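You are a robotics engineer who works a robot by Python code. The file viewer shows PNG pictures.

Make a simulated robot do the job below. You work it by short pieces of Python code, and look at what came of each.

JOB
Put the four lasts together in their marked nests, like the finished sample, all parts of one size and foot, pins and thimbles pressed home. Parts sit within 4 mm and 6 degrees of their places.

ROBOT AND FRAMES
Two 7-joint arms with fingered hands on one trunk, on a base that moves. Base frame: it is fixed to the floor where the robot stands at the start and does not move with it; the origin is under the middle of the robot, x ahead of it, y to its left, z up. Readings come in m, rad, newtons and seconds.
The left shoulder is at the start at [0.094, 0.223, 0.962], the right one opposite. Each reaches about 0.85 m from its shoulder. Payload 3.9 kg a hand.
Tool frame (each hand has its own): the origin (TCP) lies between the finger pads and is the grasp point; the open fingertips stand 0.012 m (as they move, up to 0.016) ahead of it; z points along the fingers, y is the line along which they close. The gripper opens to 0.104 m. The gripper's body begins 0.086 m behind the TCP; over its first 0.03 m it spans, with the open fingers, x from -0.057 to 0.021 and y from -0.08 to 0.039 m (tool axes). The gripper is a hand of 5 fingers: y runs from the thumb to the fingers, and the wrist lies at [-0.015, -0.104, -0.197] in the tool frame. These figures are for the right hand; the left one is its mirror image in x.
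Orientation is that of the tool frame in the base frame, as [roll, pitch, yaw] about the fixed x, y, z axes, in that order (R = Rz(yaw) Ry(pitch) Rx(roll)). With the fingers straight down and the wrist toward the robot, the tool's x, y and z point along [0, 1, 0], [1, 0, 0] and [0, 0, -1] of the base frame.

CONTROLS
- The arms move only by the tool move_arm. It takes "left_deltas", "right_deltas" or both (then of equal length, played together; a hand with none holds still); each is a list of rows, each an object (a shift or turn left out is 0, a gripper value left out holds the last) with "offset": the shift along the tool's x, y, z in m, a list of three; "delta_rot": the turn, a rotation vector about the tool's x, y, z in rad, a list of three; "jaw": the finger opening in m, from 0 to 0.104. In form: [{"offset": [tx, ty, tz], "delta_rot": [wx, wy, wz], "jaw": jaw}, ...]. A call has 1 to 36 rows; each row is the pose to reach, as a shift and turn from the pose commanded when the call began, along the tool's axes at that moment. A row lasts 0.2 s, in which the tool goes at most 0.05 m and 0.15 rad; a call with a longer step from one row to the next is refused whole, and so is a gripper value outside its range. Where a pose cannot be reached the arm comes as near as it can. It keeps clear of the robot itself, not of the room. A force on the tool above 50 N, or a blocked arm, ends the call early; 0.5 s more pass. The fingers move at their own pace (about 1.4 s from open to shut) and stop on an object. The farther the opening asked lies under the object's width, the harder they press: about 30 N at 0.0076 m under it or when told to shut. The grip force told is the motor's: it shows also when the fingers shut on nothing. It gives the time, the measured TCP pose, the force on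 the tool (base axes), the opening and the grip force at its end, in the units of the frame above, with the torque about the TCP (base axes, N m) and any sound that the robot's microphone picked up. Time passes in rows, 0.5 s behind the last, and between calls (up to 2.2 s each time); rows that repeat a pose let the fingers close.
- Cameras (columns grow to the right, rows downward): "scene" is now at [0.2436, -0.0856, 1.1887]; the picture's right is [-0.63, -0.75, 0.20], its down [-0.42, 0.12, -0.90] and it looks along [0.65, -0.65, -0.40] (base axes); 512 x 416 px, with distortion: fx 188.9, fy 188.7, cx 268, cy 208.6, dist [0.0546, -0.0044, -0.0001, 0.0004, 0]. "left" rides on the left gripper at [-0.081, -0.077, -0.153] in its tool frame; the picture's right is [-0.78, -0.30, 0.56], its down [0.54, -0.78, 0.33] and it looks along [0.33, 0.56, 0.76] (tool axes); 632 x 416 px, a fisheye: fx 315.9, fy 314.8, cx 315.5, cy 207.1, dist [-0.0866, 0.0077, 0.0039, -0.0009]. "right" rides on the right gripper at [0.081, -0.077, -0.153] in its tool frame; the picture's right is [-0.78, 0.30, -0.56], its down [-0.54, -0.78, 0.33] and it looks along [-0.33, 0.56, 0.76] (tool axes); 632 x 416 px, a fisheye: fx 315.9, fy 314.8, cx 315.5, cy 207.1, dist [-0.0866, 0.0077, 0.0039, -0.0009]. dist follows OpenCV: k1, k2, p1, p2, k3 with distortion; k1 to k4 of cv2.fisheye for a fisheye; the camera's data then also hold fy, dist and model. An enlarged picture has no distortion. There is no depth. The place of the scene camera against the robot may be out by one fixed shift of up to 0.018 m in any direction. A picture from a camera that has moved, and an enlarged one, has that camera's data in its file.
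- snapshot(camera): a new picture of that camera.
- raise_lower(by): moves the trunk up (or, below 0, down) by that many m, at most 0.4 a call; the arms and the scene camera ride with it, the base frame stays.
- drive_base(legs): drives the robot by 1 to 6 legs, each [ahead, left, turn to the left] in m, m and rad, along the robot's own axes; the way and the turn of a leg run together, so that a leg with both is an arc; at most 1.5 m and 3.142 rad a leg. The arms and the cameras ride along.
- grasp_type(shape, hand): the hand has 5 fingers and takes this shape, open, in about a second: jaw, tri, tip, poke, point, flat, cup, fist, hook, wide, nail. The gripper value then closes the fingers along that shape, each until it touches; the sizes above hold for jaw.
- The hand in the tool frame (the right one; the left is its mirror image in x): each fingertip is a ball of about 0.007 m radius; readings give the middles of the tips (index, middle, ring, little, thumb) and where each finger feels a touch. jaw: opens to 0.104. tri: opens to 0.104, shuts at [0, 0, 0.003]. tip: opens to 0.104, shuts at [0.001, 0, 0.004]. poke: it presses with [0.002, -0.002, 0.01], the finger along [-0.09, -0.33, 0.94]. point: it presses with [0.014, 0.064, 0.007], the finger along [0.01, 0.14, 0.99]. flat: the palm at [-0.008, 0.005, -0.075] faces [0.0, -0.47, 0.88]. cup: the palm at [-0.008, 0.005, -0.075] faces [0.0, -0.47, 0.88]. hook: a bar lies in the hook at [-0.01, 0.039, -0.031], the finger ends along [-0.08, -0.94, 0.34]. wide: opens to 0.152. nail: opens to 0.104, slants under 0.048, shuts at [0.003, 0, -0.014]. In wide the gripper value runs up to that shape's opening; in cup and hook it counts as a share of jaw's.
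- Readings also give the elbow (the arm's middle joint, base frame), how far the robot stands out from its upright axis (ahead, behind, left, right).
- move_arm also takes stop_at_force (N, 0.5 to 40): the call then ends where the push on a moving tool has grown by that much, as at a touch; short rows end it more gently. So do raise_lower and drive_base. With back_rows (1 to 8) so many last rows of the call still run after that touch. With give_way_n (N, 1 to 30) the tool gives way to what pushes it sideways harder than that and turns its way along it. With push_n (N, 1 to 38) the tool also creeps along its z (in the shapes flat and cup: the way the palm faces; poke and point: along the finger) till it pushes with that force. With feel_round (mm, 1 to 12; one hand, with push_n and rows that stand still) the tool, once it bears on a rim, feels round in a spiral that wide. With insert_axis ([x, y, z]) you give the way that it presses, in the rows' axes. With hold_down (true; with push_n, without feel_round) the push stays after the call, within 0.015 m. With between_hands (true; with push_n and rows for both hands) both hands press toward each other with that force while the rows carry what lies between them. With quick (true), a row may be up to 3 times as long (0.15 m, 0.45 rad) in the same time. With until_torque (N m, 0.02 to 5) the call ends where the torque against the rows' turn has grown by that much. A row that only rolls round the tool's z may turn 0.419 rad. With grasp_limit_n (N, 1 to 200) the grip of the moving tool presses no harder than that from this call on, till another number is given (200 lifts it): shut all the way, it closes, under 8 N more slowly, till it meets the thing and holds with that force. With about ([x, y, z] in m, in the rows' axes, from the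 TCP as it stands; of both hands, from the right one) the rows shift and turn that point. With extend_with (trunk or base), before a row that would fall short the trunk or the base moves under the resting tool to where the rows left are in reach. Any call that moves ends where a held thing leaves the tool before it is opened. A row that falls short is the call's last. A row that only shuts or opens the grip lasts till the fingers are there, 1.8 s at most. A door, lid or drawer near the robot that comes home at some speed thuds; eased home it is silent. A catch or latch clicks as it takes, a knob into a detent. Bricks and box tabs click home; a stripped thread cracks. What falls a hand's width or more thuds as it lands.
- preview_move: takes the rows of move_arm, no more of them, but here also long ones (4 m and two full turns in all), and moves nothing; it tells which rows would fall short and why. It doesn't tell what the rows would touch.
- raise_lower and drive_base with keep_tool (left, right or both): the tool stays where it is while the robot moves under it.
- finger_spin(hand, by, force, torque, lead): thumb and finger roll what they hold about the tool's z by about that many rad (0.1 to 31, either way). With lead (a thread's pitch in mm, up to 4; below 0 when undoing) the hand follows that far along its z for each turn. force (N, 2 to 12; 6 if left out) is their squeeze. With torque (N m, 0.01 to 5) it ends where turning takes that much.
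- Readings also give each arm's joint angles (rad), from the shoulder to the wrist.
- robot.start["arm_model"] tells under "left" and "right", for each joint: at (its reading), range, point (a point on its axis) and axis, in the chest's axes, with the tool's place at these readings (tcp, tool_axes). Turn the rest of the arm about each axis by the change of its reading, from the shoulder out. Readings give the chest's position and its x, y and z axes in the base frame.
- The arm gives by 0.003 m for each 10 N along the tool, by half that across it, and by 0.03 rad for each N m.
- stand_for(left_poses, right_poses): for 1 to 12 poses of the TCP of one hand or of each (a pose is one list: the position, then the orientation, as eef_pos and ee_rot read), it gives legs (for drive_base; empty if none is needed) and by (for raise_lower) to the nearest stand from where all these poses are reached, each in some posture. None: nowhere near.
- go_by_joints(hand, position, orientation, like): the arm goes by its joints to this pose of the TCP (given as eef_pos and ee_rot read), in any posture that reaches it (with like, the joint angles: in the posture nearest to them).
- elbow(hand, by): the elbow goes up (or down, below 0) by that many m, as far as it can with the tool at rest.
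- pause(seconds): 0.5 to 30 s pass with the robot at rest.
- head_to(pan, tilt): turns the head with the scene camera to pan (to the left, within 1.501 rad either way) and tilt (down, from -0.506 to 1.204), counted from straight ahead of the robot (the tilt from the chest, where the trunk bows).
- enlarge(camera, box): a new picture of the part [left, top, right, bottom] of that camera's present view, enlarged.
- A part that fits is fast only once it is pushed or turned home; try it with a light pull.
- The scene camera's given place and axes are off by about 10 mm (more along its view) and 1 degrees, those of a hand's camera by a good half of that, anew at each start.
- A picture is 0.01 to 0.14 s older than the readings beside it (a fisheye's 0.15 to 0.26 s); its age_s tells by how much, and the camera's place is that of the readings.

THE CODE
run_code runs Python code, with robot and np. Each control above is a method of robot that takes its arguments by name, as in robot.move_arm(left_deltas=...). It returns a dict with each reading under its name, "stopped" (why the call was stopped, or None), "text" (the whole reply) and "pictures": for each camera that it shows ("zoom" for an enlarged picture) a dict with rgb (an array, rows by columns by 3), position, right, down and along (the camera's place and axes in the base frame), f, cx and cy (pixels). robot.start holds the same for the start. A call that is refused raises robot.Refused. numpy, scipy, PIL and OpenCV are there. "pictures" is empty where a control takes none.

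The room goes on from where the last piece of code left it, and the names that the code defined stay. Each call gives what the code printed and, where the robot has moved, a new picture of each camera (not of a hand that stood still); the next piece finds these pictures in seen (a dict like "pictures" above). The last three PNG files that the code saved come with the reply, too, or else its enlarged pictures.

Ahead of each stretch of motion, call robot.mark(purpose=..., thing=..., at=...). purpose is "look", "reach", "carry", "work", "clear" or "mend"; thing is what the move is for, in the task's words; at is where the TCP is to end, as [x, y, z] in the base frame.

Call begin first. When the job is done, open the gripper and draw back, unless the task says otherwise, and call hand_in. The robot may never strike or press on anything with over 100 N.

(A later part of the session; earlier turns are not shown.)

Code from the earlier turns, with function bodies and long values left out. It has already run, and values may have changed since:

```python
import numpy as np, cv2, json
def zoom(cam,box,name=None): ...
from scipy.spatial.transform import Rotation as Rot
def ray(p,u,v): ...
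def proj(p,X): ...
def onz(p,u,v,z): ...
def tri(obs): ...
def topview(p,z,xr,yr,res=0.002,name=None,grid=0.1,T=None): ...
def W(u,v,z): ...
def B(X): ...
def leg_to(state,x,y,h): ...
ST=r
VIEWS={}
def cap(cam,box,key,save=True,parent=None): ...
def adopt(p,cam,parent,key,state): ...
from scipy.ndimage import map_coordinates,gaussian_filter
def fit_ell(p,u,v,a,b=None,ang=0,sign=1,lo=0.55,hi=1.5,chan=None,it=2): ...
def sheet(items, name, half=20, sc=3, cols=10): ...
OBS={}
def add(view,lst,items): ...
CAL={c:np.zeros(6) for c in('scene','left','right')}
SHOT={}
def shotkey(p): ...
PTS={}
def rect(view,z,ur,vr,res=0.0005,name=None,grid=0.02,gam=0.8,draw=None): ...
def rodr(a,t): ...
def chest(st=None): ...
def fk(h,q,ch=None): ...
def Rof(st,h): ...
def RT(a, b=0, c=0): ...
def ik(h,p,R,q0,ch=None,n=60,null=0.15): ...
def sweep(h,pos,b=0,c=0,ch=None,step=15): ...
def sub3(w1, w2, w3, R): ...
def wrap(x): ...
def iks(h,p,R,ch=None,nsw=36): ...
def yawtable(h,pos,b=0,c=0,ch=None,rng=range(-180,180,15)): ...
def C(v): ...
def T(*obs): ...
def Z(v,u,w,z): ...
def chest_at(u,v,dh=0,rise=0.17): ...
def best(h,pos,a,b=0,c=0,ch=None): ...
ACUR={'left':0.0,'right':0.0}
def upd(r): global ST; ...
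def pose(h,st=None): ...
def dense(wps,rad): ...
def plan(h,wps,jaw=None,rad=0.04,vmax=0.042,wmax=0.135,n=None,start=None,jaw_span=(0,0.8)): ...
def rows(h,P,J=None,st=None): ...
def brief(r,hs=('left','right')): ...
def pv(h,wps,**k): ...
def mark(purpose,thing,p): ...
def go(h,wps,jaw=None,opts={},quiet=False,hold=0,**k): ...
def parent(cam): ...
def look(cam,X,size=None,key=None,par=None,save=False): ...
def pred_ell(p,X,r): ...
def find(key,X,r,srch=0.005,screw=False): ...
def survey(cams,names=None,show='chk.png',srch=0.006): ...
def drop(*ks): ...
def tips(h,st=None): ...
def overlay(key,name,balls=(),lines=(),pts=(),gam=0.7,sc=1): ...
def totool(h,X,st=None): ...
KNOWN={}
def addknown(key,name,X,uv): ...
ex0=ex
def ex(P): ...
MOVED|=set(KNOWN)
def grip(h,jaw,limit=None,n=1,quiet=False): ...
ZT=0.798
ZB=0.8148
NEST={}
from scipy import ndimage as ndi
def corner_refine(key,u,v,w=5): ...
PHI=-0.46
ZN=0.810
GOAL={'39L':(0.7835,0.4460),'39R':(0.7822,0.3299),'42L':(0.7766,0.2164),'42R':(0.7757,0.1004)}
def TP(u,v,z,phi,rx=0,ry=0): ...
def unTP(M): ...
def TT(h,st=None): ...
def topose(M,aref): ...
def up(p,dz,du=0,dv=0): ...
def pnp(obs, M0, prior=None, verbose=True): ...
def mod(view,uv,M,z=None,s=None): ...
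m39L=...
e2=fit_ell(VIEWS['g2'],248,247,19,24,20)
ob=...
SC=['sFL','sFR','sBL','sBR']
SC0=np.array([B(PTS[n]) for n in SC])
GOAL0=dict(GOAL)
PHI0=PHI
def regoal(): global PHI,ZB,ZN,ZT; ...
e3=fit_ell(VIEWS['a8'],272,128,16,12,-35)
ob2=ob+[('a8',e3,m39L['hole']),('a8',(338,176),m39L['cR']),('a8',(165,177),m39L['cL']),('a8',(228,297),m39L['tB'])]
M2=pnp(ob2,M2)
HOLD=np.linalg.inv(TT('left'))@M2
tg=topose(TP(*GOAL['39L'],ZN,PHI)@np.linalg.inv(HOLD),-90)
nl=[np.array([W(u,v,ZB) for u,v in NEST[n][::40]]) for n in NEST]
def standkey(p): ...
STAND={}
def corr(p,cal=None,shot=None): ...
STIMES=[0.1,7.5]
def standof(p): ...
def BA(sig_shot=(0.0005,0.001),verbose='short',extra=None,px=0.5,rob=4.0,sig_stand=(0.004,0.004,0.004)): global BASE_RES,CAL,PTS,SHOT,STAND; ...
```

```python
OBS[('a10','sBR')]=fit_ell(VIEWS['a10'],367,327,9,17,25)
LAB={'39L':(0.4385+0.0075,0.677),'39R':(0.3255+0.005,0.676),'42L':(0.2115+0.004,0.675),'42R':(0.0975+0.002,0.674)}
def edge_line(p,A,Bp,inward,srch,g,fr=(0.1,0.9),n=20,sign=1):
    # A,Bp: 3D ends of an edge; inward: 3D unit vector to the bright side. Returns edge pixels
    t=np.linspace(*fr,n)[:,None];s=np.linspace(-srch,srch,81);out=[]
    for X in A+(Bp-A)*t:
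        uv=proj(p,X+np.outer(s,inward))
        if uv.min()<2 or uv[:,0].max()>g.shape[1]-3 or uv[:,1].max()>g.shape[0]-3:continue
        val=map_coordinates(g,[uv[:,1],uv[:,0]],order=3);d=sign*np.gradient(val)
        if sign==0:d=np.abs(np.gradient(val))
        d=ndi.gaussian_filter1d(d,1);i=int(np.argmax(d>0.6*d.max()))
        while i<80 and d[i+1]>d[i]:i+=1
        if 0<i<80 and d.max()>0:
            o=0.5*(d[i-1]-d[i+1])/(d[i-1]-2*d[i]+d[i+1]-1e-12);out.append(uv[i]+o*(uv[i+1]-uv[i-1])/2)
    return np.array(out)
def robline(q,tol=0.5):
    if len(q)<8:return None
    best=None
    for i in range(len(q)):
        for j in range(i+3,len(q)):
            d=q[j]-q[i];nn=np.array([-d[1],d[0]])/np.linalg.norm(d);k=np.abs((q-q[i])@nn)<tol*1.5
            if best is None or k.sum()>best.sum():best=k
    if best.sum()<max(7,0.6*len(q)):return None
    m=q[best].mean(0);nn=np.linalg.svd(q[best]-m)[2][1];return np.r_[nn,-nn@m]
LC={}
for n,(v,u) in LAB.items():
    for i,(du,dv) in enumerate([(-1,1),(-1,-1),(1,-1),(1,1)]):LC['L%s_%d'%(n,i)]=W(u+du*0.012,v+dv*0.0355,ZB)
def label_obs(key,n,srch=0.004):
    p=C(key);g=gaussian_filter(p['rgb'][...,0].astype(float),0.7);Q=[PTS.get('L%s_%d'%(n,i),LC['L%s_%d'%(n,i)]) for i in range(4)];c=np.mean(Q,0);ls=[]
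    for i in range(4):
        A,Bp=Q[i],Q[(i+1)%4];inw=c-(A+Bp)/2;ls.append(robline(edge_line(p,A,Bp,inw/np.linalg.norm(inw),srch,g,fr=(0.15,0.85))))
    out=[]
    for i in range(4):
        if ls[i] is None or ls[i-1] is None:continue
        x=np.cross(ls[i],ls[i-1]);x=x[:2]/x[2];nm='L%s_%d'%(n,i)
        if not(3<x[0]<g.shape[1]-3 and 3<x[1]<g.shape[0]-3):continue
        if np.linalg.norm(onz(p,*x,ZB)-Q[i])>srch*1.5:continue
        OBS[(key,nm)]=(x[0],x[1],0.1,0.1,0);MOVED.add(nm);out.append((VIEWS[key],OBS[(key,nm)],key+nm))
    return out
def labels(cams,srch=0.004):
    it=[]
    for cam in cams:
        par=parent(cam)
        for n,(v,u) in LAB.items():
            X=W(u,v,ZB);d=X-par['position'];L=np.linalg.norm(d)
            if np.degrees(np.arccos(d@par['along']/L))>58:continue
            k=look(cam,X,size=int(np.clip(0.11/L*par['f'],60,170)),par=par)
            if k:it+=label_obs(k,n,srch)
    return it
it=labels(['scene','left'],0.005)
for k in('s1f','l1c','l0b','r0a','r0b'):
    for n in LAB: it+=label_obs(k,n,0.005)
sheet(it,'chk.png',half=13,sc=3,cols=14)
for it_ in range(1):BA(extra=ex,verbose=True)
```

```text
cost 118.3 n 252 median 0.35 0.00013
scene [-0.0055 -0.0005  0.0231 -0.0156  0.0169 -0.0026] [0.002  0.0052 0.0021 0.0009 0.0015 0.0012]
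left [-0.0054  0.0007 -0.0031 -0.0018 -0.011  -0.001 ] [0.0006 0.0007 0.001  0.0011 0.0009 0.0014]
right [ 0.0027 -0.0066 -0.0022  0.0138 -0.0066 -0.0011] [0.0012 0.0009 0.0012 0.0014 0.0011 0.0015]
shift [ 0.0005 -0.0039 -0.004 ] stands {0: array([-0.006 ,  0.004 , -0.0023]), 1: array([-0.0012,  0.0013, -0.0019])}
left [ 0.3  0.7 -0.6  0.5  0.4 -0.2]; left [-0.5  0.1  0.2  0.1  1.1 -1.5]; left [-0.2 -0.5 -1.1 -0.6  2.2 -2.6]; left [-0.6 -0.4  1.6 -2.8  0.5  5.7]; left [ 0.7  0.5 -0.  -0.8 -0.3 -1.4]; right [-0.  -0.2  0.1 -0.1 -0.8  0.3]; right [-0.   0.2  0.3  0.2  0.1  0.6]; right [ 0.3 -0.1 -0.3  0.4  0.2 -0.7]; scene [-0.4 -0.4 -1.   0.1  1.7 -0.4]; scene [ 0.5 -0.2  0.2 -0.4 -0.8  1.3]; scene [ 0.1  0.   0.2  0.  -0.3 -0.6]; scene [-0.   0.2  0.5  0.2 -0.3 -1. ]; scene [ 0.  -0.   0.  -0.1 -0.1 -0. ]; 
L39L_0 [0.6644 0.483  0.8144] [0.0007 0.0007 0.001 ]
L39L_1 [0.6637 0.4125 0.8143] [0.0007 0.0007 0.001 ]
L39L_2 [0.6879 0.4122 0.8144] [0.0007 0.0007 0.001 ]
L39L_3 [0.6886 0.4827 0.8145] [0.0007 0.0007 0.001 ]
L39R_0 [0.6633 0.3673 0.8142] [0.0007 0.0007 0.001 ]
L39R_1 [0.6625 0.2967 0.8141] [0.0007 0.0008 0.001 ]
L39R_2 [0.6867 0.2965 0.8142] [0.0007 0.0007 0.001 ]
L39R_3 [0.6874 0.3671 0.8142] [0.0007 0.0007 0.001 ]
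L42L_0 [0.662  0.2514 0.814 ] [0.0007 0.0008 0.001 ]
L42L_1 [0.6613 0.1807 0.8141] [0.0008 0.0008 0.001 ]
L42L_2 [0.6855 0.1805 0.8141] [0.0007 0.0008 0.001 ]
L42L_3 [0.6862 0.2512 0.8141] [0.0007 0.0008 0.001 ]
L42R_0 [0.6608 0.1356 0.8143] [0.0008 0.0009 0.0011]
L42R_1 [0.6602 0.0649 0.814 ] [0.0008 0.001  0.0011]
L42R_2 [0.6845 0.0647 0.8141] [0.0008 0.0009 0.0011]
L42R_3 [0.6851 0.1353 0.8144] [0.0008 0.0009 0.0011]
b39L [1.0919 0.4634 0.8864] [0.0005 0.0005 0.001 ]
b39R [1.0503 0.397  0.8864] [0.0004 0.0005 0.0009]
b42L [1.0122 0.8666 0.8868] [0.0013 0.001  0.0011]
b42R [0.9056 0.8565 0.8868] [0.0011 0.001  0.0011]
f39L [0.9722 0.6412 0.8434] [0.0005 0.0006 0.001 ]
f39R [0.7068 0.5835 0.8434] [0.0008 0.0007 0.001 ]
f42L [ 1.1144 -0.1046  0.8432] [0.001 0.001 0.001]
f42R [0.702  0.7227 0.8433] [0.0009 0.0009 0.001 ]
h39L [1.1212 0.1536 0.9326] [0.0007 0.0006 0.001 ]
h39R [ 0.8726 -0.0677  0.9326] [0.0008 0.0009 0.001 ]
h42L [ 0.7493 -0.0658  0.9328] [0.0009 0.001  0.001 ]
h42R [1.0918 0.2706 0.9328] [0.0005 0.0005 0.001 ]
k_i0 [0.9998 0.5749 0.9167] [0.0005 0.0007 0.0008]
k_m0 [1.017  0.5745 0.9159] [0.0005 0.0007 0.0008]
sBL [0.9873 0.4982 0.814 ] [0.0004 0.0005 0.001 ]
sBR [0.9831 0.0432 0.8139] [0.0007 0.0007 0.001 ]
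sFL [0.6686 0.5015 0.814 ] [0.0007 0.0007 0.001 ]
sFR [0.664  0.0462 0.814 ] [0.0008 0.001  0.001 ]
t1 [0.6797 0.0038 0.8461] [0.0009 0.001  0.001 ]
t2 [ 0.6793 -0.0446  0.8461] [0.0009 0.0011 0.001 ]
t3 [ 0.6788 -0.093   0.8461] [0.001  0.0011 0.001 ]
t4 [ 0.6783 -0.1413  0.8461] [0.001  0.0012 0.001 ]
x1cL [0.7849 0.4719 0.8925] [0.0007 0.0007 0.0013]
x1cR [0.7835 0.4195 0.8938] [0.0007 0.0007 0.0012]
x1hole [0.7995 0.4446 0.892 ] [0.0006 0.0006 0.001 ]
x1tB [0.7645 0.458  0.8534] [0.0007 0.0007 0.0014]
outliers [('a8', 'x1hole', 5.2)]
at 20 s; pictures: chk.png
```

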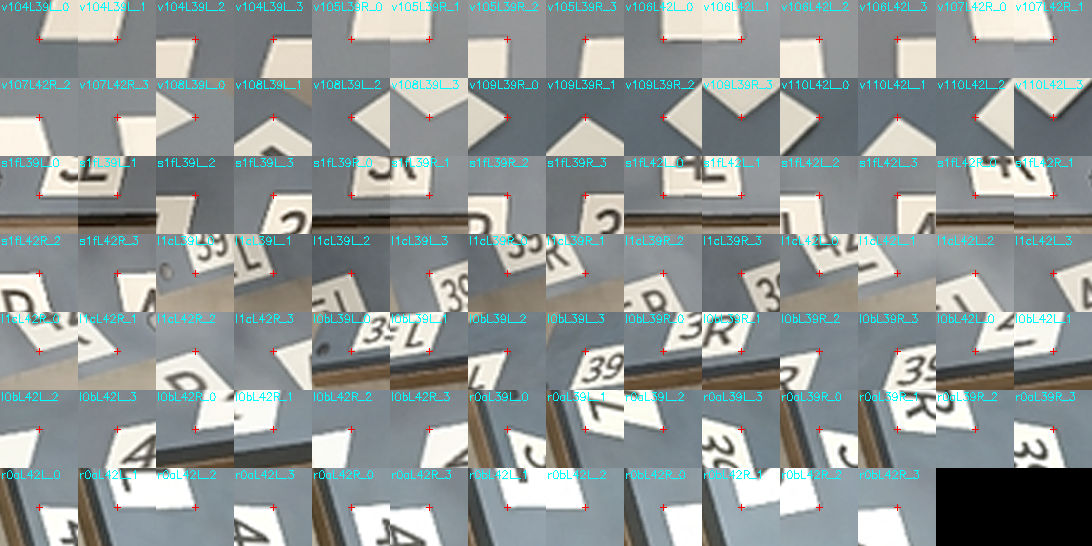

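```python
ex1=ex
def ex(P):
    r=ex0(P)
    for n,X in KNOWN.items():
        if n in P:r+=list((P[n]-X)/0.0015)
    r.append((np.linalg.norm(P['t1']-P['t4'])-0.144)/0.0002)
    r+=[(P[n][2]-P['sFL'][2])/0.0004 for n in P if n[0]=='L']
    return r
SS=(0.001,0.0025)
BA(extra=ex,sig_shot=SS,verbose=True);regoal()
M2=pnp(ob2,M2)
HOLD=np.linalg.inv(TT('left'))@M2
tg=topose(TP(*GOAL['39L'],ZN,PHI)@np.linalg.inv(HOLD),-90);print(tg,pose('left'))
```

```text
cost 69.0 n 252 median 0.3 0.00011
scene [-0.0048  0.0003  0.0234 -0.0147  0.0183 -0.0013] [0.0025 0.0053 0.0027 0.0015 0.0024 0.002 ]
left [-0.0055  0.0012 -0.0001 -0.0004 -0.0098  0.0007] [0.001  0.001  0.0014 0.0019 0.0015 0.0023]
right [-0.0006 -0.0075 -0.0004  0.0118 -0.0054  0.0005] [0.0016 0.0013 0.0016 0.0022 0.0019 0.0024]
shift [ 0.0025 -0.0023 -0.0065] stands {0: array([-0.0034,  0.0014, -0.0018]), 1: array([-0.0009,  0.0012, -0.0019])}
left [ 0.4  1.1 -0.8 -0.3  0.4 -1.1]; left [-0.7  0.2 -0.3 -0.2  1.4 -1.7]; left [-0.  -0.6 -1.5 -0.2  3.2 -2.8]; left [-0.6  0.2  2.3 -5.  -0.9  7.1]; left [ 0.5 -0.   0.4 -1.4  0.7 -1.6]; right [-0.  -0.2  0.1  0.3 -1.5  0.5]; right [0.1 0.3 0.3 0.2 0.  0.8]; right [ 0.5 -0.2 -0.3  0.7  0.3 -0.5]; scene [-0.5 -0.8 -1.2  0.   1.9 -0.6]; scene [ 0.6 -0.4  0.2 -0.4 -0.4  1. ]; scene [ 0.1 -0.   0.2 -0.1  0.1 -0.9]; scene [ 0.   0.3  0.5 -0.1  0.  -1.3]; scene [ 0.2  0.2  0.2  0.4 -1.1  0.7]; 
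L39L_0 [0.6666 0.4825 0.8139] [0.001  0.001  0.0014]
L39L_1 [0.6657 0.4124 0.8138] [0.001  0.001  0.0014]
L39L_2 [0.6898 0.4121 0.8139] [0.0009 0.001  0.0014]
L39L_3 [0.6906 0.4822 0.814 ] [0.001  0.001  0.0014]
L39R_0 [0.6652 0.3675 0.8137] [0.0009 0.0011 0.0014]
L39R_1 [0.6643 0.2972 0.8136] [0.0009 0.0011 0.0014]
L39R_2 [0.6884 0.297  0.8137] [0.0009 0.0011 0.0014]
L39R_3 [0.6892 0.3672 0.8137] [0.0009 0.001  0.0014]
L42L_0 [0.6637 0.2522 0.8135] [0.0009 0.0012 0.0014]
L42L_1 [0.6629 0.1819 0.8135] [0.001  0.0012 0.0014]
L42L_2 [0.687  0.1816 0.8136] [0.0009 0.0012 0.0014]
L42L_3 [0.6878 0.252  0.8136] [0.0009 0.0011 0.0014]
L42R_0 [0.6623 0.1369 0.8138] [0.001  0.0013 0.0014]
L42R_1 [0.6615 0.0666 0.8136] [0.001  0.0014 0.0014]
L42R_2 [0.6856 0.0664 0.8137] [0.001  0.0014 0.0014]
L42R_3 [0.6865 0.1366 0.8138] [0.001  0.0013 0.0014]
b39L [1.092  0.4622 0.8856] [0.0008 0.0008 0.0014]
b39R [1.0505 0.3962 0.8856] [0.0007 0.0008 0.0014]
b42L [1.0138 0.8639 0.8857] [0.0016 0.0014 0.0015]
b42R [0.9077 0.854  0.8857] [0.0014 0.0014 0.0015]
f39L [0.9734 0.6394 0.8426] [0.0008 0.001  0.0014]
f39R [0.709  0.5825 0.8426] [0.0011 0.001  0.0014]
f42L [ 1.1131 -0.1031  0.8428] [0.0014 0.0013 0.0014]
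f42R [0.7044 0.7206 0.8428] [0.0013 0.0012 0.0014]
h39L [1.1205 0.1539 0.9317] [0.001  0.0009 0.0014]
h39R [ 0.8726 -0.0657  0.9317] [0.0012 0.0014 0.0014]
h42L [ 0.7498 -0.0635  0.9318] [0.0011 0.0015 0.0014]
h42R [1.0916 0.2704 0.9318] [0.0009 0.0008 0.0014]
k_i0 [1.     0.5744 0.9167] [0.0008 0.001  0.0011]
k_m0 [1.017 0.574 0.916] [0.0008 0.001  0.0011]
sBL [0.988  0.4971 0.8136] [0.0007 0.0008 0.0014]
sBR [0.9828 0.0443 0.8137] [0.0011 0.0011 0.0014]
sFL [0.6707 0.5009 0.8137] [0.001  0.001  0.0014]
sFR [0.6652 0.0481 0.8137] [0.001  0.0014 0.0014]
t1 [0.6808 0.0057 0.8456] [0.0011 0.0015 0.0014]
t2 [ 0.6802 -0.0423  0.8456] [0.0011 0.0016 0.0014]
t3 [ 0.6796 -0.0904  0.8456] [0.0012 0.0017 0.0014]
t4 [ 0.679  -0.1384  0.8457] [0.0012 0.0017 0.0014]
x1cL [0.7861 0.4712 0.8918] [0.0009 0.001  0.0016]
x1cR [0.7846 0.4192 0.8931] [0.0009 0.001  0.0015]
x1hole [0.8005 0.444  0.8913] [0.0008 0.0009 0.0014]
x1tB [0.7659 0.4574 0.8529] [0.0009 0.001  0.0017]
outliers [('a8', 'x1hole', 4.1)]
GOAL {'39L': array([0.7837, 0.4457]), '39R': array([0.7821, 0.3296]), '42L': array([0.7761, 0.2161]), '42R': array([0.7748, 0.1001])} PHI -0.65 dz -0.0013 scale 1.000211869217995
pose [ 0.7808  0.4452  0.8475 -1.0302 -0.6301  6.1287] res mm [0.2 0.3 0.1 0.5 0.4 0.1 0.4 1.2 1.4 1.3 1.2] sd [0.0003 0.0003 0.0003 0.0079 0.0075 0.0074]
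[  0.8429   0.4455   0.8313 -90.6381  11.1142   1.2348] [  0.8421   0.4448   0.8637 -90.8993   4.9847   0.6069]
at 20 s; pictures: none, as the robot has not moved
```

```python
def plan(h,wps,jaw=None,rad=0.04,vmax=0.042,wmax=0.135,n=None,start=None,jaw_span=(0,0.8),soft=True):
    p0=pose(h) if start is None else np.array(start,float)
    wps=[p0]+[np.array(list(w)+[0]*(6-len(w)),float) for w in wps]
    D=dense(wps,rad);d=np.diff(D,axis=0)
    s=np.concatenate([[0],np.cumsum(np.maximum(np.linalg.norm(d[:,:3],axis=1)/vmax,np.radians(np.linalg.norm(d[:,3:6],axis=1))/wmax)+1e-9)])
    tail=[0.015,0.08,0.3,0.65] if soft else [0.33,0.67]
    for N in range(n or (4 if soft else 1),200):
        k=np.arange(N);v=np.minimum((k+1)/2.5,[tail[N-1-i] if N-1-i<len(tail) else 1 for i in k])
        if v.sum()>=s[-1]:break
    t=np.cumsum(v)/v.sum()*s[-1];P=np.stack([np.interp(t,s,D[:,j]) for j in range(6)],1)
    J=None
    if jaw is not None:
        j0=min(0.104,ST[h+'_grip_width']);J=[float(jaw)]*N if jaw_span is None else [float(j0+(jaw-j0)*np.clip(((i+1)/N-jaw_span[0])/(jaw_span[1]-jaw_span[0]),0,1)) for i in range(N)]
    return P,J
print(robot.snapshot(camera='left')['pictures']['left']['age_s'])
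r=go('left',[up(tg,0.011)],vmax=0.015,wmax=0.06)
cap('left',[270,130,470,330],'g3')
look('scene',(TT('left')@HOLD)[:3,3]+[0,0,0.03],size=70,key='a11',save=True)
it=survey(['left'],names=SC,srch=0.008)+labels(['left','scene'],0.005)
```

```text
0.224
t 21.6 stopped: None
  left [  0.8443   0.4472   0.8431 -90.6128  11.2873   1.1226] F [ 0.1 -0.4 -4.6] T [0.   0.12 0.  ] w 0.0639 gf 29.8 q [0.962, 1.105, -1.141, 2.032, 1.559, -0.955, -0.867] el [0.61 0.77 1.06]
  > left_touch: [[-0.0064, 0.0377, 0.005], [0.0098, 0.0399, 0.0052], [0.0268, 0.0386, 0.0004], -, [-0.0003, -0.0373, 0.0037]]
  > left joints allow a turn about the tool's z of: [3.316, -2.793]
  err [ 0.0014  0.0017  0.0008  0.0253  0.173  -0.1122] 6 rows
at 22 s; pictures: scene, left, g3.png, a11.png, chk.png
```

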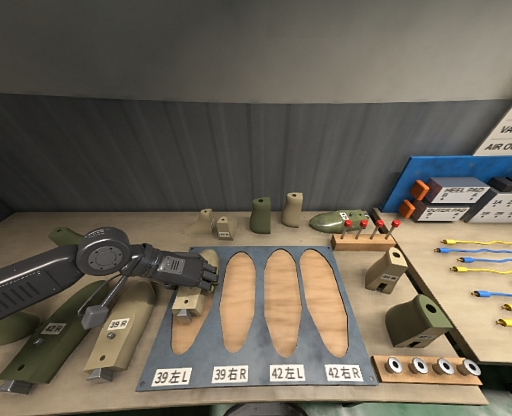

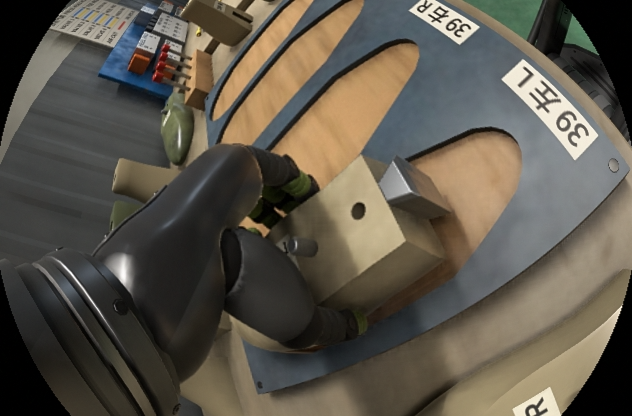

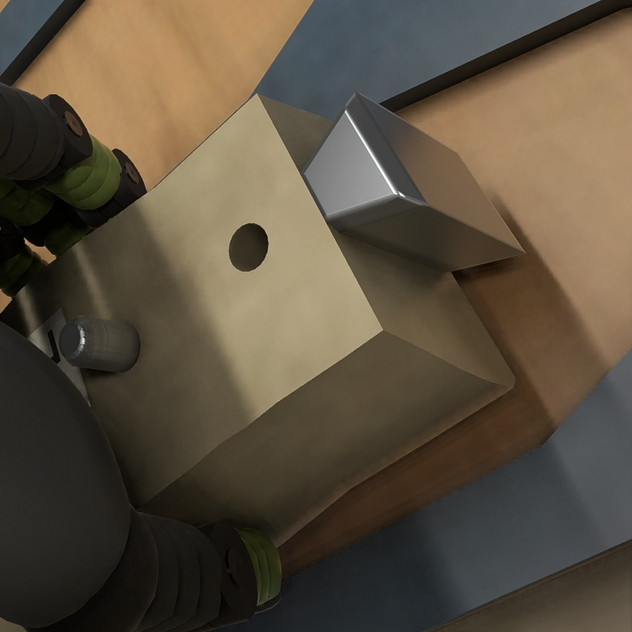

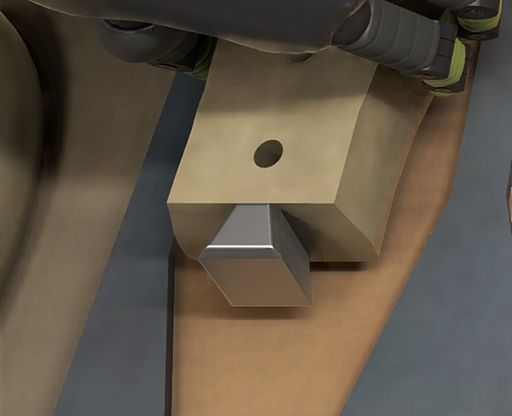

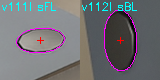

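```python
for k in list(OBS):
    if k[1].startswith('x1'):del OBS[k]
lag=shotkey(VIEWS['g2'])
for k in list(OBS):
    if shotkey(VIEWS[k[0]])==lag:del OBS[k]
e2=fit_ell(VIEWS['g3'],248,247,19,24,20);e3=fit_ell(VIEWS['a11'],268,153,16,12,-35)
ob=[('g3',e2,m39L['hole']),('g3',(258,94),m39L['cR']),('g3',(383,330),m39L['cL']),('g3',(73,343),m39L['peg']),('g3',(514,386),m39L['bL']),('g3',(524,254),m39L['tB']),('g3',(357,92),m39L['tR']),
('a11',e3,m39L['hole']),('a11',(334,203),m39L['cR']),('a11',(167,202),m39L['cL']),('a11',(232,305),m39L['tB'])]
for nm,a_,b_ in(('x2hole',e2,e3),('x2cR',(258,94),(334,203)),('x2cL',(383,330),(167,202))):
    OBS[('g3',nm)]=a_;OBS[('a11',nm)]=b_;MOVED.add(nm)
BA(extra=ex,sig_shot=SS);regoal();print(SHOT[shotkey(VIEWS['g3'])])
M2=pnp(ob,TT('left')@HOLD)
HOLD=np.linalg.inv(TT('left'))@M2
tg=topose(TP(*GOAL['39L'],ZN,PHI)@np.linalg.inv(HOLD),-90);print(tg,tg-pose('left'))
```

```text
cost 38.4 n 257 median 0.24 8e-05
scene [-0.0049  0.0005  0.0232 -0.0139  0.018  -0.0014] [0.0025 0.0053 0.0027 0.0014 0.0023 0.002 ]
left [-0.0052  0.0017 -0.      0.001  -0.0077  0.0013] [0.001  0.001  0.0015 0.0019 0.0016 0.0023]
right [-0.0009 -0.0072 -0.0007  0.0121 -0.0049  0.0007] [0.0016 0.0013 0.0017 0.0022 0.0019 0.0024]
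shift [ 0.0022 -0.0027 -0.0065] stands {0: array([-0.0035,  0.0007, -0.0005]), 1: array([-0.0013,  0.001 , -0.0007])}
outliers []
GOAL {'39L': array([0.7835, 0.4456]), '39R': array([0.7819, 0.3295]), '42L': array([0.776 , 0.2161]), '42R': array([0.7748, 0.1001])} PHI -0.6 dz -0.001 scale 0.9999955167522587
[ 0.      0.0004  0.0007  0.0014  0.0003 -0.0008]
pose [ 0.7839  0.4473  0.8168 -1.1379  0.222   0.3597] res mm [0.1 0.4 0.1 0.4 0.3 0.  0.3 0.1 0.4 0.2 1. ] sd [0.0003 0.0003 0.0003 0.0077 0.0072 0.007 ]
[  0.8437   0.4462   0.8357 -90.0314  11.6449   0.8925] [-0.0006 -0.001  -0.0074  0.5814  0.3576 -0.2301]
at 22 s; pictures: none, as the robot has not moved
```

```python
r=go('left',[up(tg,0.005),up(tg,-0.005)],vmax=0.004,rad=0.001,soft=False,opts={'stop_at_force':7})
print(unTP(TT('left')@HOLD))
cap('left',[270,130,470,330],'g4')
```

```text
t 23.5 stopped: stopped in row 5 (left hand): the force on the tool changed by as much as was asked; the commanded pose now lies on the row's line, as far along as the tool got
  left [  0.842    0.4456   0.8328 -89.9825  11.7456   1.0653] F [-0.2  0.5 -3.8] T [0.01 0.03 0.  ] w 0.0626 gf 29.8 q [0.941, 1.103, -1.15, 2.033, 1.525, -0.927, -0.857] el [0.61 0.77 1.05]
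  > left_touch: [[-0.0048, 0.0384, 0.0034], [0.0102, 0.0404, 0.0052], [0.0285, 0.0394, 0.0014], -, [0.0001, -0.036, 0.0041]]
  > left joints allow a turn about the tool's z of: [3.316, -2.269]
  > stopped in row 5 (left hand): the force on the tool changed by as much as was asked; the commanded pose now lies on the row's line, as far along as the tool got
  err [-0.0018 -0.0007  0.0021  0.0489  0.1008  0.1728] 5 rows
[ 0.7817  0.445   0.806  -0.5192  0.1701 -0.0991]
at 24 s; pictures: scene, left, g4.png
```

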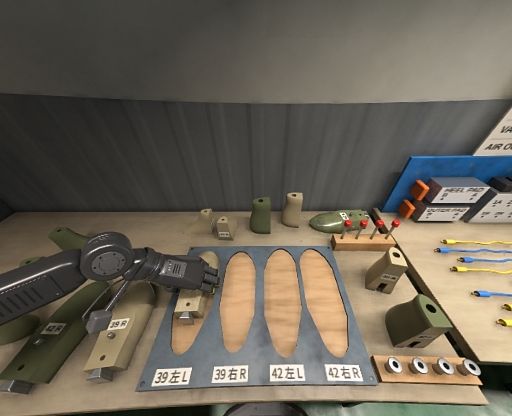

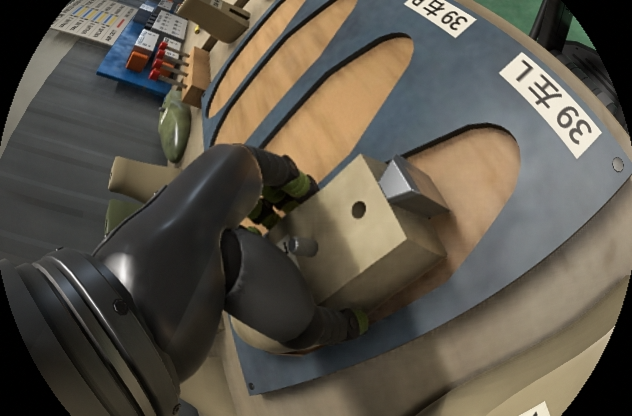

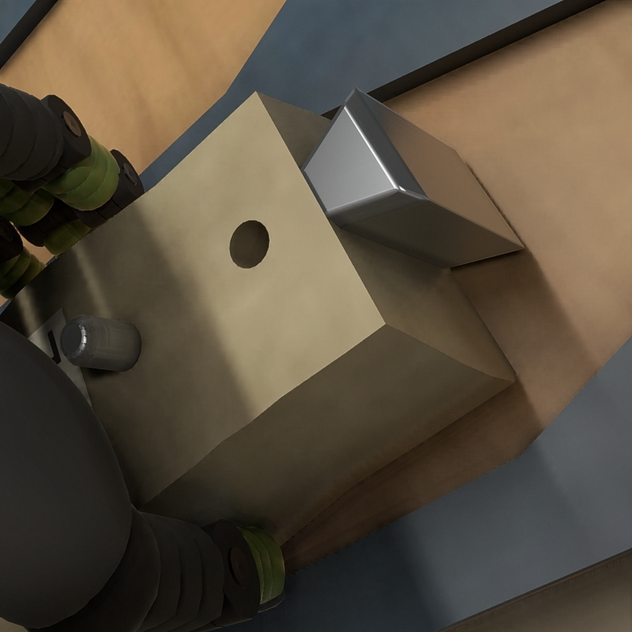

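```python
p0=pose('left')
r=go('left',[up(p0,-0.0007,0.0022,0.0004)],vmax=0.004,soft=False,hold=1)
cap('left',[270,130,470,330],'g5')
look('scene',(TT('left')@HOLD)[:3,3]+[0,0,0.03],size=70,key='a12',save=True)
e3=find('a12',(TT('left')@HOLD@np.r_[m39L['hole'],1])[:3],0.0042);e2=find('g5',(TT('left')@HOLD@np.r_[m39L['hole'],1])[:3],0.0042)
print(T(('g5',*e2[:2]),('a12',*e3[:2])),unTP(TT('left')@HOLD))
```

```text
t 24.3 stopped: None
  left [  0.8452   0.447    0.8325 -89.9825  11.7456   1.0653] F [-0.1  0.2 -4.4] T [ 0.02  0.08 -0.01] w 0.0626 gf 29.9 q [0.942, 1.098, -1.148, 2.021, 1.531, -0.932, -0.864] el [0.61 0.77 1.05]
  > left_touch: [[-0.0051, 0.0386, 0.0035], [0.01, 0.0403, 0.0054], [0.0278, 0.039, 0.0012], -, [-0.0003, -0.0366, 0.0037]]
  > left joints allow a turn about the tool's z of: [3.316, -2.269]
  err [0.001  0.001  0.0004 0.     0.     0.    ] 3 rows
(array([0.8007, 0.4438, 0.8527]), array([0.2, 0.2])) [ 0.785   0.4464  0.8057 -0.5192  0.1701 -0.0991]
at 24 s; pictures: scene, g5.png, a12.png
```

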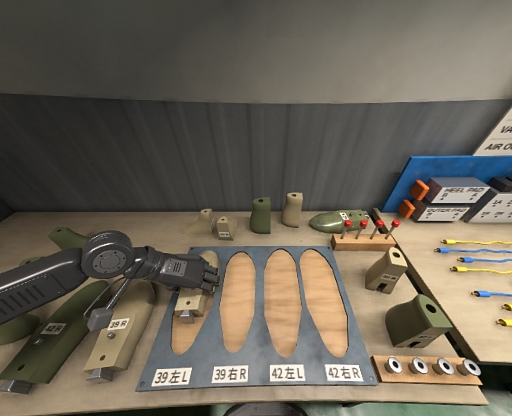

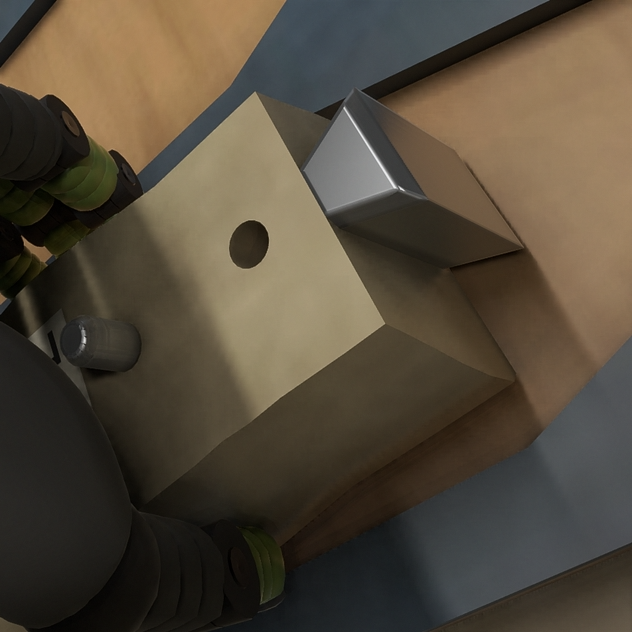

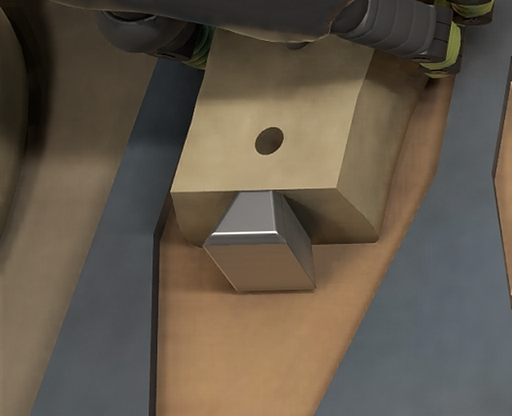

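```python
def go(h,wps,jaw=None,opts={},quiet=False,hold=0,pre=None,post=None,**k):
    P,J=plan(h,wps,jaw=jaw,**k)
    if hold: P=np.concatenate([P,[P[-1]]*hold]);J=J+[J[-1]]*hold if J else None
    if pre is not None and J is not None:
        N=len(J);js=k.get('jaw_span',(0,0.8));J=[float(pre+(jaw-pre)*np.clip(((i+1)/N-js[0])/(js[1]-js[0]),0,1)) for i in range(N)]
    R=rows(h,P,J)
    if pre is not None:R=[{'jaw':float(pre)}]+R
    if post is not None:R=R+[dict(R[-1],jaw=float(post))]
    assert len(R)<=36,len(R)
    a=ACUR[h];r=robot.move_arm(**{h+'_deltas':R},**opts)
    ACUR[h]=P[-1][3] if not r['stopped'] else (a+P[-1][3])/2
    upd(r)
    if not quiet: brief(r,(h,));print('  err',pose(h)-P[-1],len(R),'rows')
    return r
ZN=ZT+0.010
def fpose(view,cL,cR,z):
    a=Z(view,*cL,z);b=Z(view,*cR,z);m=(a+b)/2;return m[0],m[1],np.degrees(np.arctan2(b[0]-a[0],a[1]-b[1])),np.linalg.norm(a-b)
def along(u,v,phi,s,t=0): c,sn=np.cos(np.radians(phi)),np.sin(np.radians(phi));return u+s*c-t*sn,v+s*sn+t*c
F39R=fpose('s1a',(265,263),(345,256),ZT+0.046);F42R=fpose('s1a',(48,271),(128,277),ZT+0.046);print(F39R,F42R,B(PTS['f39R']),B(PTS['f42R']))
u,v=along(*F39R[:3],0.072,0.002);g=np.array([u,v,ZT+0.0215,F39R[2]-90,0,0]);print(g)
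p0=pose('left')
mark('clear','forepart 39L',up(p0,0.07))
r=go('left',[up(p0,0.02)],pre=0.095,soft=False,quiet=True) if False else None
r=grip('left',0.095,quiet=True)
mark('reach','forepart 39R',g)
p0=pose('left')
r=go('left',[up(p0,0.07),up(g,0.085),g],jaw=0.104,rad=0.035,vmax=0.035)
cap('left',[270,130,470,330],'g1')
```

```text
(np.float64(0.6925065672318327), np.float64(0.5791104595500947), np.float64(3.3185840154406367), np.float64(0.0523055519371955)) (np.float64(0.687171911123172), np.float64(0.7197861377781397), np.float64(-4.989899242087304), np.float64(0.05638036453233835)) [0.7085 0.5821 0.8429] [0.7037 0.7201 0.8432]
[  0.7643   0.5853   0.8185 -86.6814   0.       0.    ]
t 29.4 stopped: None
  left [  0.7649   0.5847   0.8191 -86.6021   0.1146   0.0913] F [-0.2 -0.2 -0.2] T [ 0.    0.   -0.01] w 0.1004 gf 0.1 q [0.764, 1.485, -1.115, 1.962, 2.014, -0.955, -1.318] el [0.52 0.81 1.12]
  > left joints allow a turn about the tool's z of: [2.618, -0.698]
  err [ 0.0006 -0.0005  0.0006  0.0793  0.1146  0.0913] 13 rows
at 29 s; pictures: scene, left, g1.png
```

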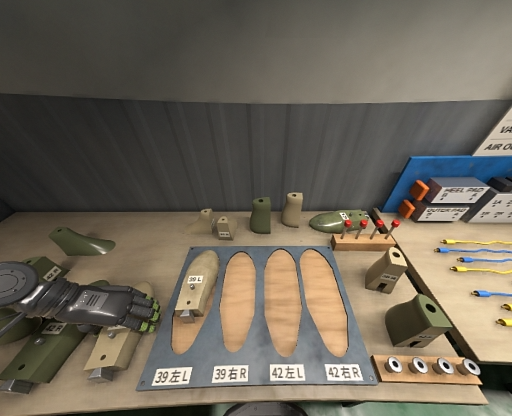

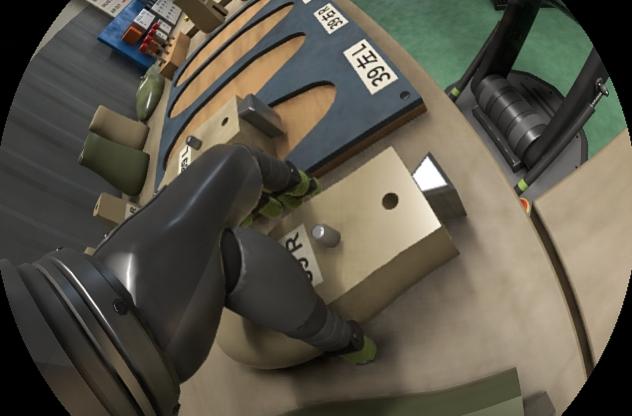

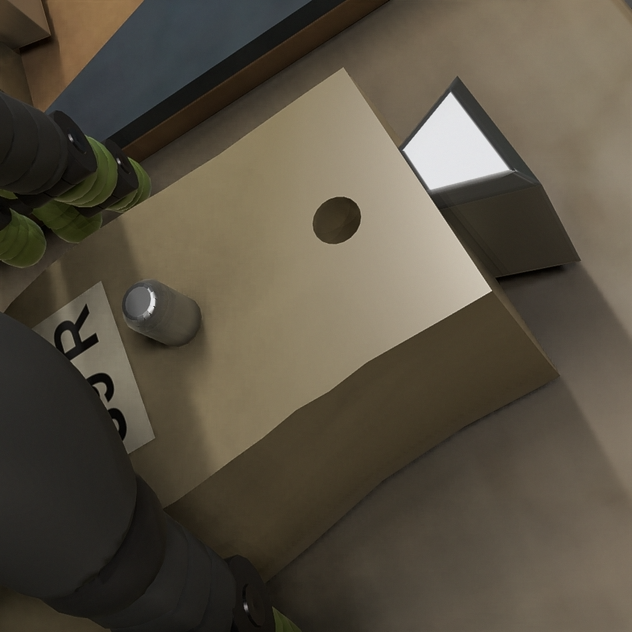

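```python
it=survey(['left'],names=['sFL','sBL','f39R','h42R','h39L'],srch=0.004,show=None)+labels(['left'],0.003)
BA(extra=ex,sig_shot=SS);regoal();ZN=ZT+0.010
F=fpose('g1',(492,291),(344,68),ZT+0.046);print(F);M1=TP(F[0],F[1],ZT,F[2])
e=fit_ell(VIEWS['g1'],337,220,24,23)
m39R={'hole':mod('g1',e,M1,z=0.046),'cR':mod('g1',(344,68),M1,z=0.046),'cL':mod('g1',(492,291),M1,z=0.046),'peg':mod('g1',(140,302),M1,z=0.060),'bL':mod('g1',(559,374),M1,s=0),'tB':mod('g1',(581,260),M1,s=-0.015),'tR':mod('g1',(458,77),M1,s=-0.015)}
for k,v in m39R.items():print(k,v)
look('scene',W(0.86,0.445,0.83),size=110,key='a13')
rect('a13',ZN+0.046,(0.74,0.96),(0.38,0.52),res=0.0003,name='t1.png')
MOVED.add('f39R')
r=grip('left',0.0)
HOLD=np.linalg.inv(TT('left'))@M1
tg=topose(TP(*GOAL['39R'],ZN,PHI)@np.linalg.inv(HOLD),-90);print(tg)
mark('carry','forepart 39R',tg)
p0=pose('left')
r=go('left',[up(p0,0.095),up(tg,0.085),up(tg,0.028)],rad=0.03,vmax=0.032)
cap('left',[270,130,470,330],'g2')
look('scene',(TT('left')@HOLD)[:3,3]+[0,0,0.03],size=80,key='a14',save=True)
```

```text
cost 40.2 n 269 median 0.25 8e-05
scene [-0.0048  0.0006  0.0232 -0.0141  0.018  -0.0013] [0.0025 0.0053 0.0026 0.0014 0.0023 0.0019]
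left [-0.005   0.0016 -0.0001  0.001  -0.0078  0.0019] [0.0009 0.001  0.0014 0.0018 0.0014 0.0021]
right [-0.0007 -0.007  -0.0004  0.012  -0.0051  0.0008] [0.0015 0.0013 0.0016 0.0021 0.0019 0.0024]
shift [ 0.0023 -0.0028 -0.0065] stands {0: array([-0.0037,  0.0008, -0.0004]), 1: array([-0.0013,  0.001 , -0.0005])}
outliers []
GOAL {'39L': array([0.7835, 0.4455]), '39R': array([0.7819, 0.3294]), '42L': array([0.776 , 0.2159]), '42R': array([0.7748, 0.0999])} PHI -0.61 dz -0.0012 scale 1.000120618724837
(np.float64(0.6932765616200358), np.float64(0.5805373372410592), np.float64(3.688621167318423), np.float64(0.051784220288643074))
hole [0.0152 0.0007 0.046 ]
cR [ 0.     -0.0259  0.046 ]
cL [0.     0.0259 0.046 ]
peg [0.0501 0.0011 0.06  ]
bL [0.     0.0306 0.004 ]
tB [-0.015   0.0139  0.0051]
tR [-0.015  -0.0127  0.0418]
t 31.9 stopped: None
  left [  0.765    0.5845   0.8196 -86.6594   0.2292   0.0913] F [ 0.  -0.3  1.2] T [-0.05 -0.04 -0.1 ] w 0.0794 gf 30.3 q [0.764, 1.485, -1.114, 1.962, 2.014, -0.955, -1.319] el [0.52 0.81 1.12]
  > left_mean force: [-0.22, -0.26, 0.35]
  > left_touch: [[-0.0047, 0.036, 0.0051], [0.011, 0.0361, 0.0056], [0.0279, 0.0356, 0.0013], -, [-0.0001, -0.0428, 0.0051]]
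  > right_mean force: [-0.03, -0.03, -0.14]
  > left joints allow a turn about the tool's z of: [2.618, -0.698]
  tips [[-0.006, 0.0398, 0.0043], [0.0111, 0.0406, 0.0036], [0.0281, 0.0392, -0.0008], [0.0425, 0.0358, -0.0128], [0.0006, -0.0461, 0.0052]]
[  0.8536   0.328    0.8296 -90.9548   0.2292   0.0913]
t 36.2 stopped: None
  left [  0.8546   0.3289   0.8563 -90.7274  -0.1719  -0.0913] F [-0.4  0.7 -4.6] T [-0.06 -0.01 -0.02] w 0.0784 gf 29.5 q [1.086, 0.723, -1.178, 1.859, 1.541, -1.14, -0.59] el [0.7  0.69 1.02]
  > left_touch: [[-0.0062, 0.0348, 0.0057], [0.0109, 0.0351, 0.0045], [0.0275, 0.0349, 0.0019], -, [0.0009, -0.0435, 0.005]]
  > left joints allow a turn about the tool's z of: [2.793, -1.92]
  err [ 0.001   0.0009 -0.0013  0.2274 -0.4011 -0.1825] 17 rows
at 36 s; pictures: scene, left, t1.png, g2.png, a14.png
```

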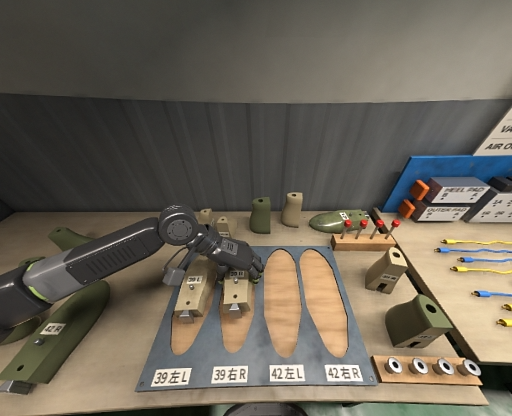

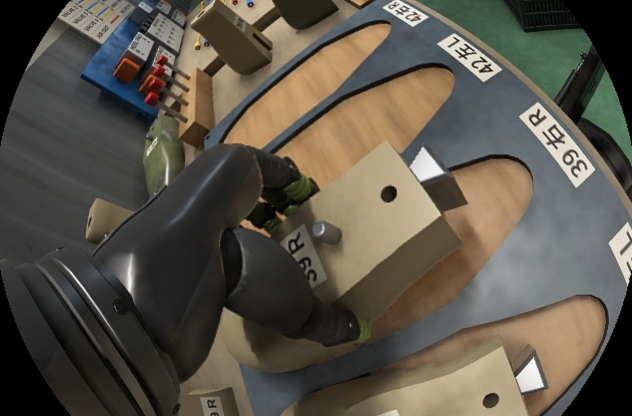

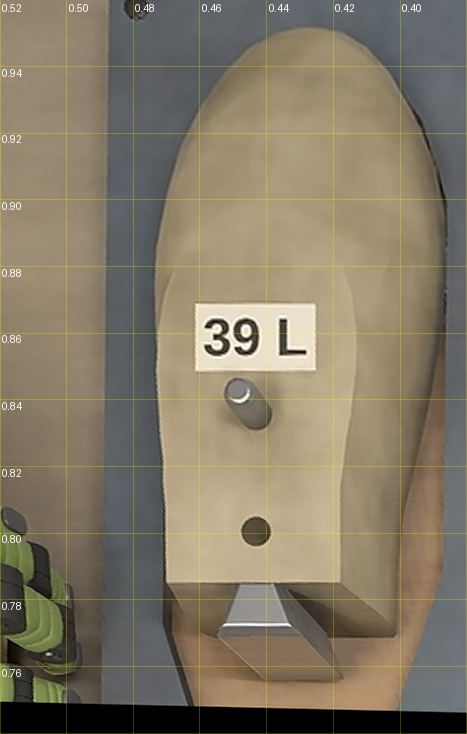

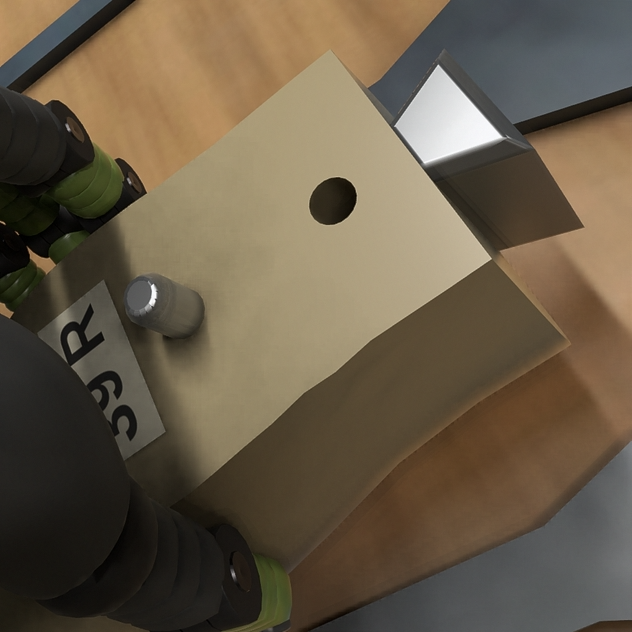

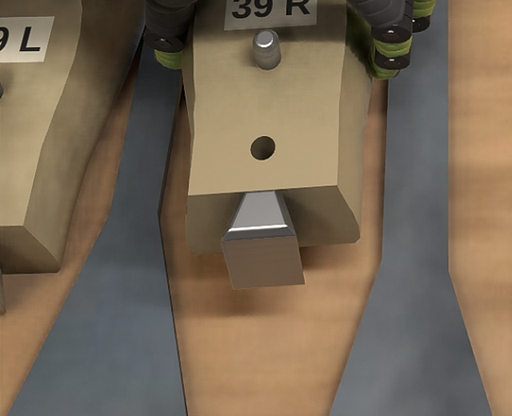

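```python
it=survey(['left'],names=SC,srch=0.004,show=None)+labels(['left'],0.003)
e2=fit_ell(VIEWS['g2'],333,201,24,23);e3=fit_ell(VIEWS['a14'],263,148,12,12)
m=m39R
ob=[('g2',e2,m['hole']),('g2',(330,49),m['cR']),('g2',(492,260),m['cL']),('g2',(140,295),m['peg']),('g2',(570,345),m['bL']),('g2',(584,227),m['tB']),('g2',(444,50),m['tR']),
('a14',e3,m['hole']),('a14',(336,185),m['cR']),('a14',(188,194),m['cL']),('a14',(232,288),m['tB']),('a14',(265,39),m['peg'])]
for nm,a_,b_ in(('x3hole',e2,e3),):
    OBS[('g2',nm)]=a_;OBS[('a14',nm)]=b_;MOVED.add(nm)
print([k for k in OBS if k[0] in('g1','g2','g3')])
BA(extra=ex,sig_shot=SS);regoal();ZN=ZT+0.010;print(SHOT[shotkey(VIEWS['g2'])])
M2=pnp(ob,TT('left')@HOLD)
HOLD=np.linalg.inv(TT('left'))@M2
tg=topose(TP(*GOAL['39R'],ZN,PHI)@np.linalg.inv(HOLD),-90);print(tg,tg-pose('left'))
```

```text
[('g3', 'x2hole'), ('g3', 'x2cR'), ('g3', 'x2cL'), ('g2', 'x3hole')]
cost 42.1 n 284 median 0.25 8e-05
scene [-0.0048  0.0005  0.0233 -0.014   0.0183 -0.0013] [0.0025 0.0053 0.0026 0.0014 0.0021 0.0018]
left [-0.0052  0.0016  0.0003  0.0015 -0.0075  0.0023] [0.0009 0.0009 0.0013 0.0016 0.0013 0.002 ]
right [-0.0011 -0.0074 -0.0004  0.0118 -0.0049  0.001 ] [0.0015 0.0012 0.0015 0.0021 0.0018 0.0023]
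shift [ 0.0025 -0.0024 -0.0067] stands {0: array([-0.0033,  0.0004, -0.0002]), 1: array([-0.0013,  0.001 , -0.0004])}
outliers []
GOAL {'39L': array([0.7837, 0.4456]), '39R': array([0.7821, 0.3296]), '42L': array([0.7762, 0.2162]), '42R': array([0.775 , 0.1002])} PHI -0.62 dz -0.001 scale 0.9994409879107209
[-0.0004 -0.0006 -0.0007  0.      0.0002 -0.0024]
pose [0.7814 0.3265 0.8386 2.4757 0.0051 2.684 ] res mm [0.1 0.1 0.  0.3 0.1 0.2 0.2 0.4 0.3 0.3 0.2 0.3] sd [0.0003 0.0003 0.0003 0.0072 0.0068 0.0059]
[  0.8544   0.328    0.8281 -93.8214   2.5082   0.0537] [-0.0002 -0.0009 -0.0282 -3.094   2.6801  0.145 ]
at 36 s; pictures: 263_zoom.png, 264_zoom.png, 265_zoom.png
```

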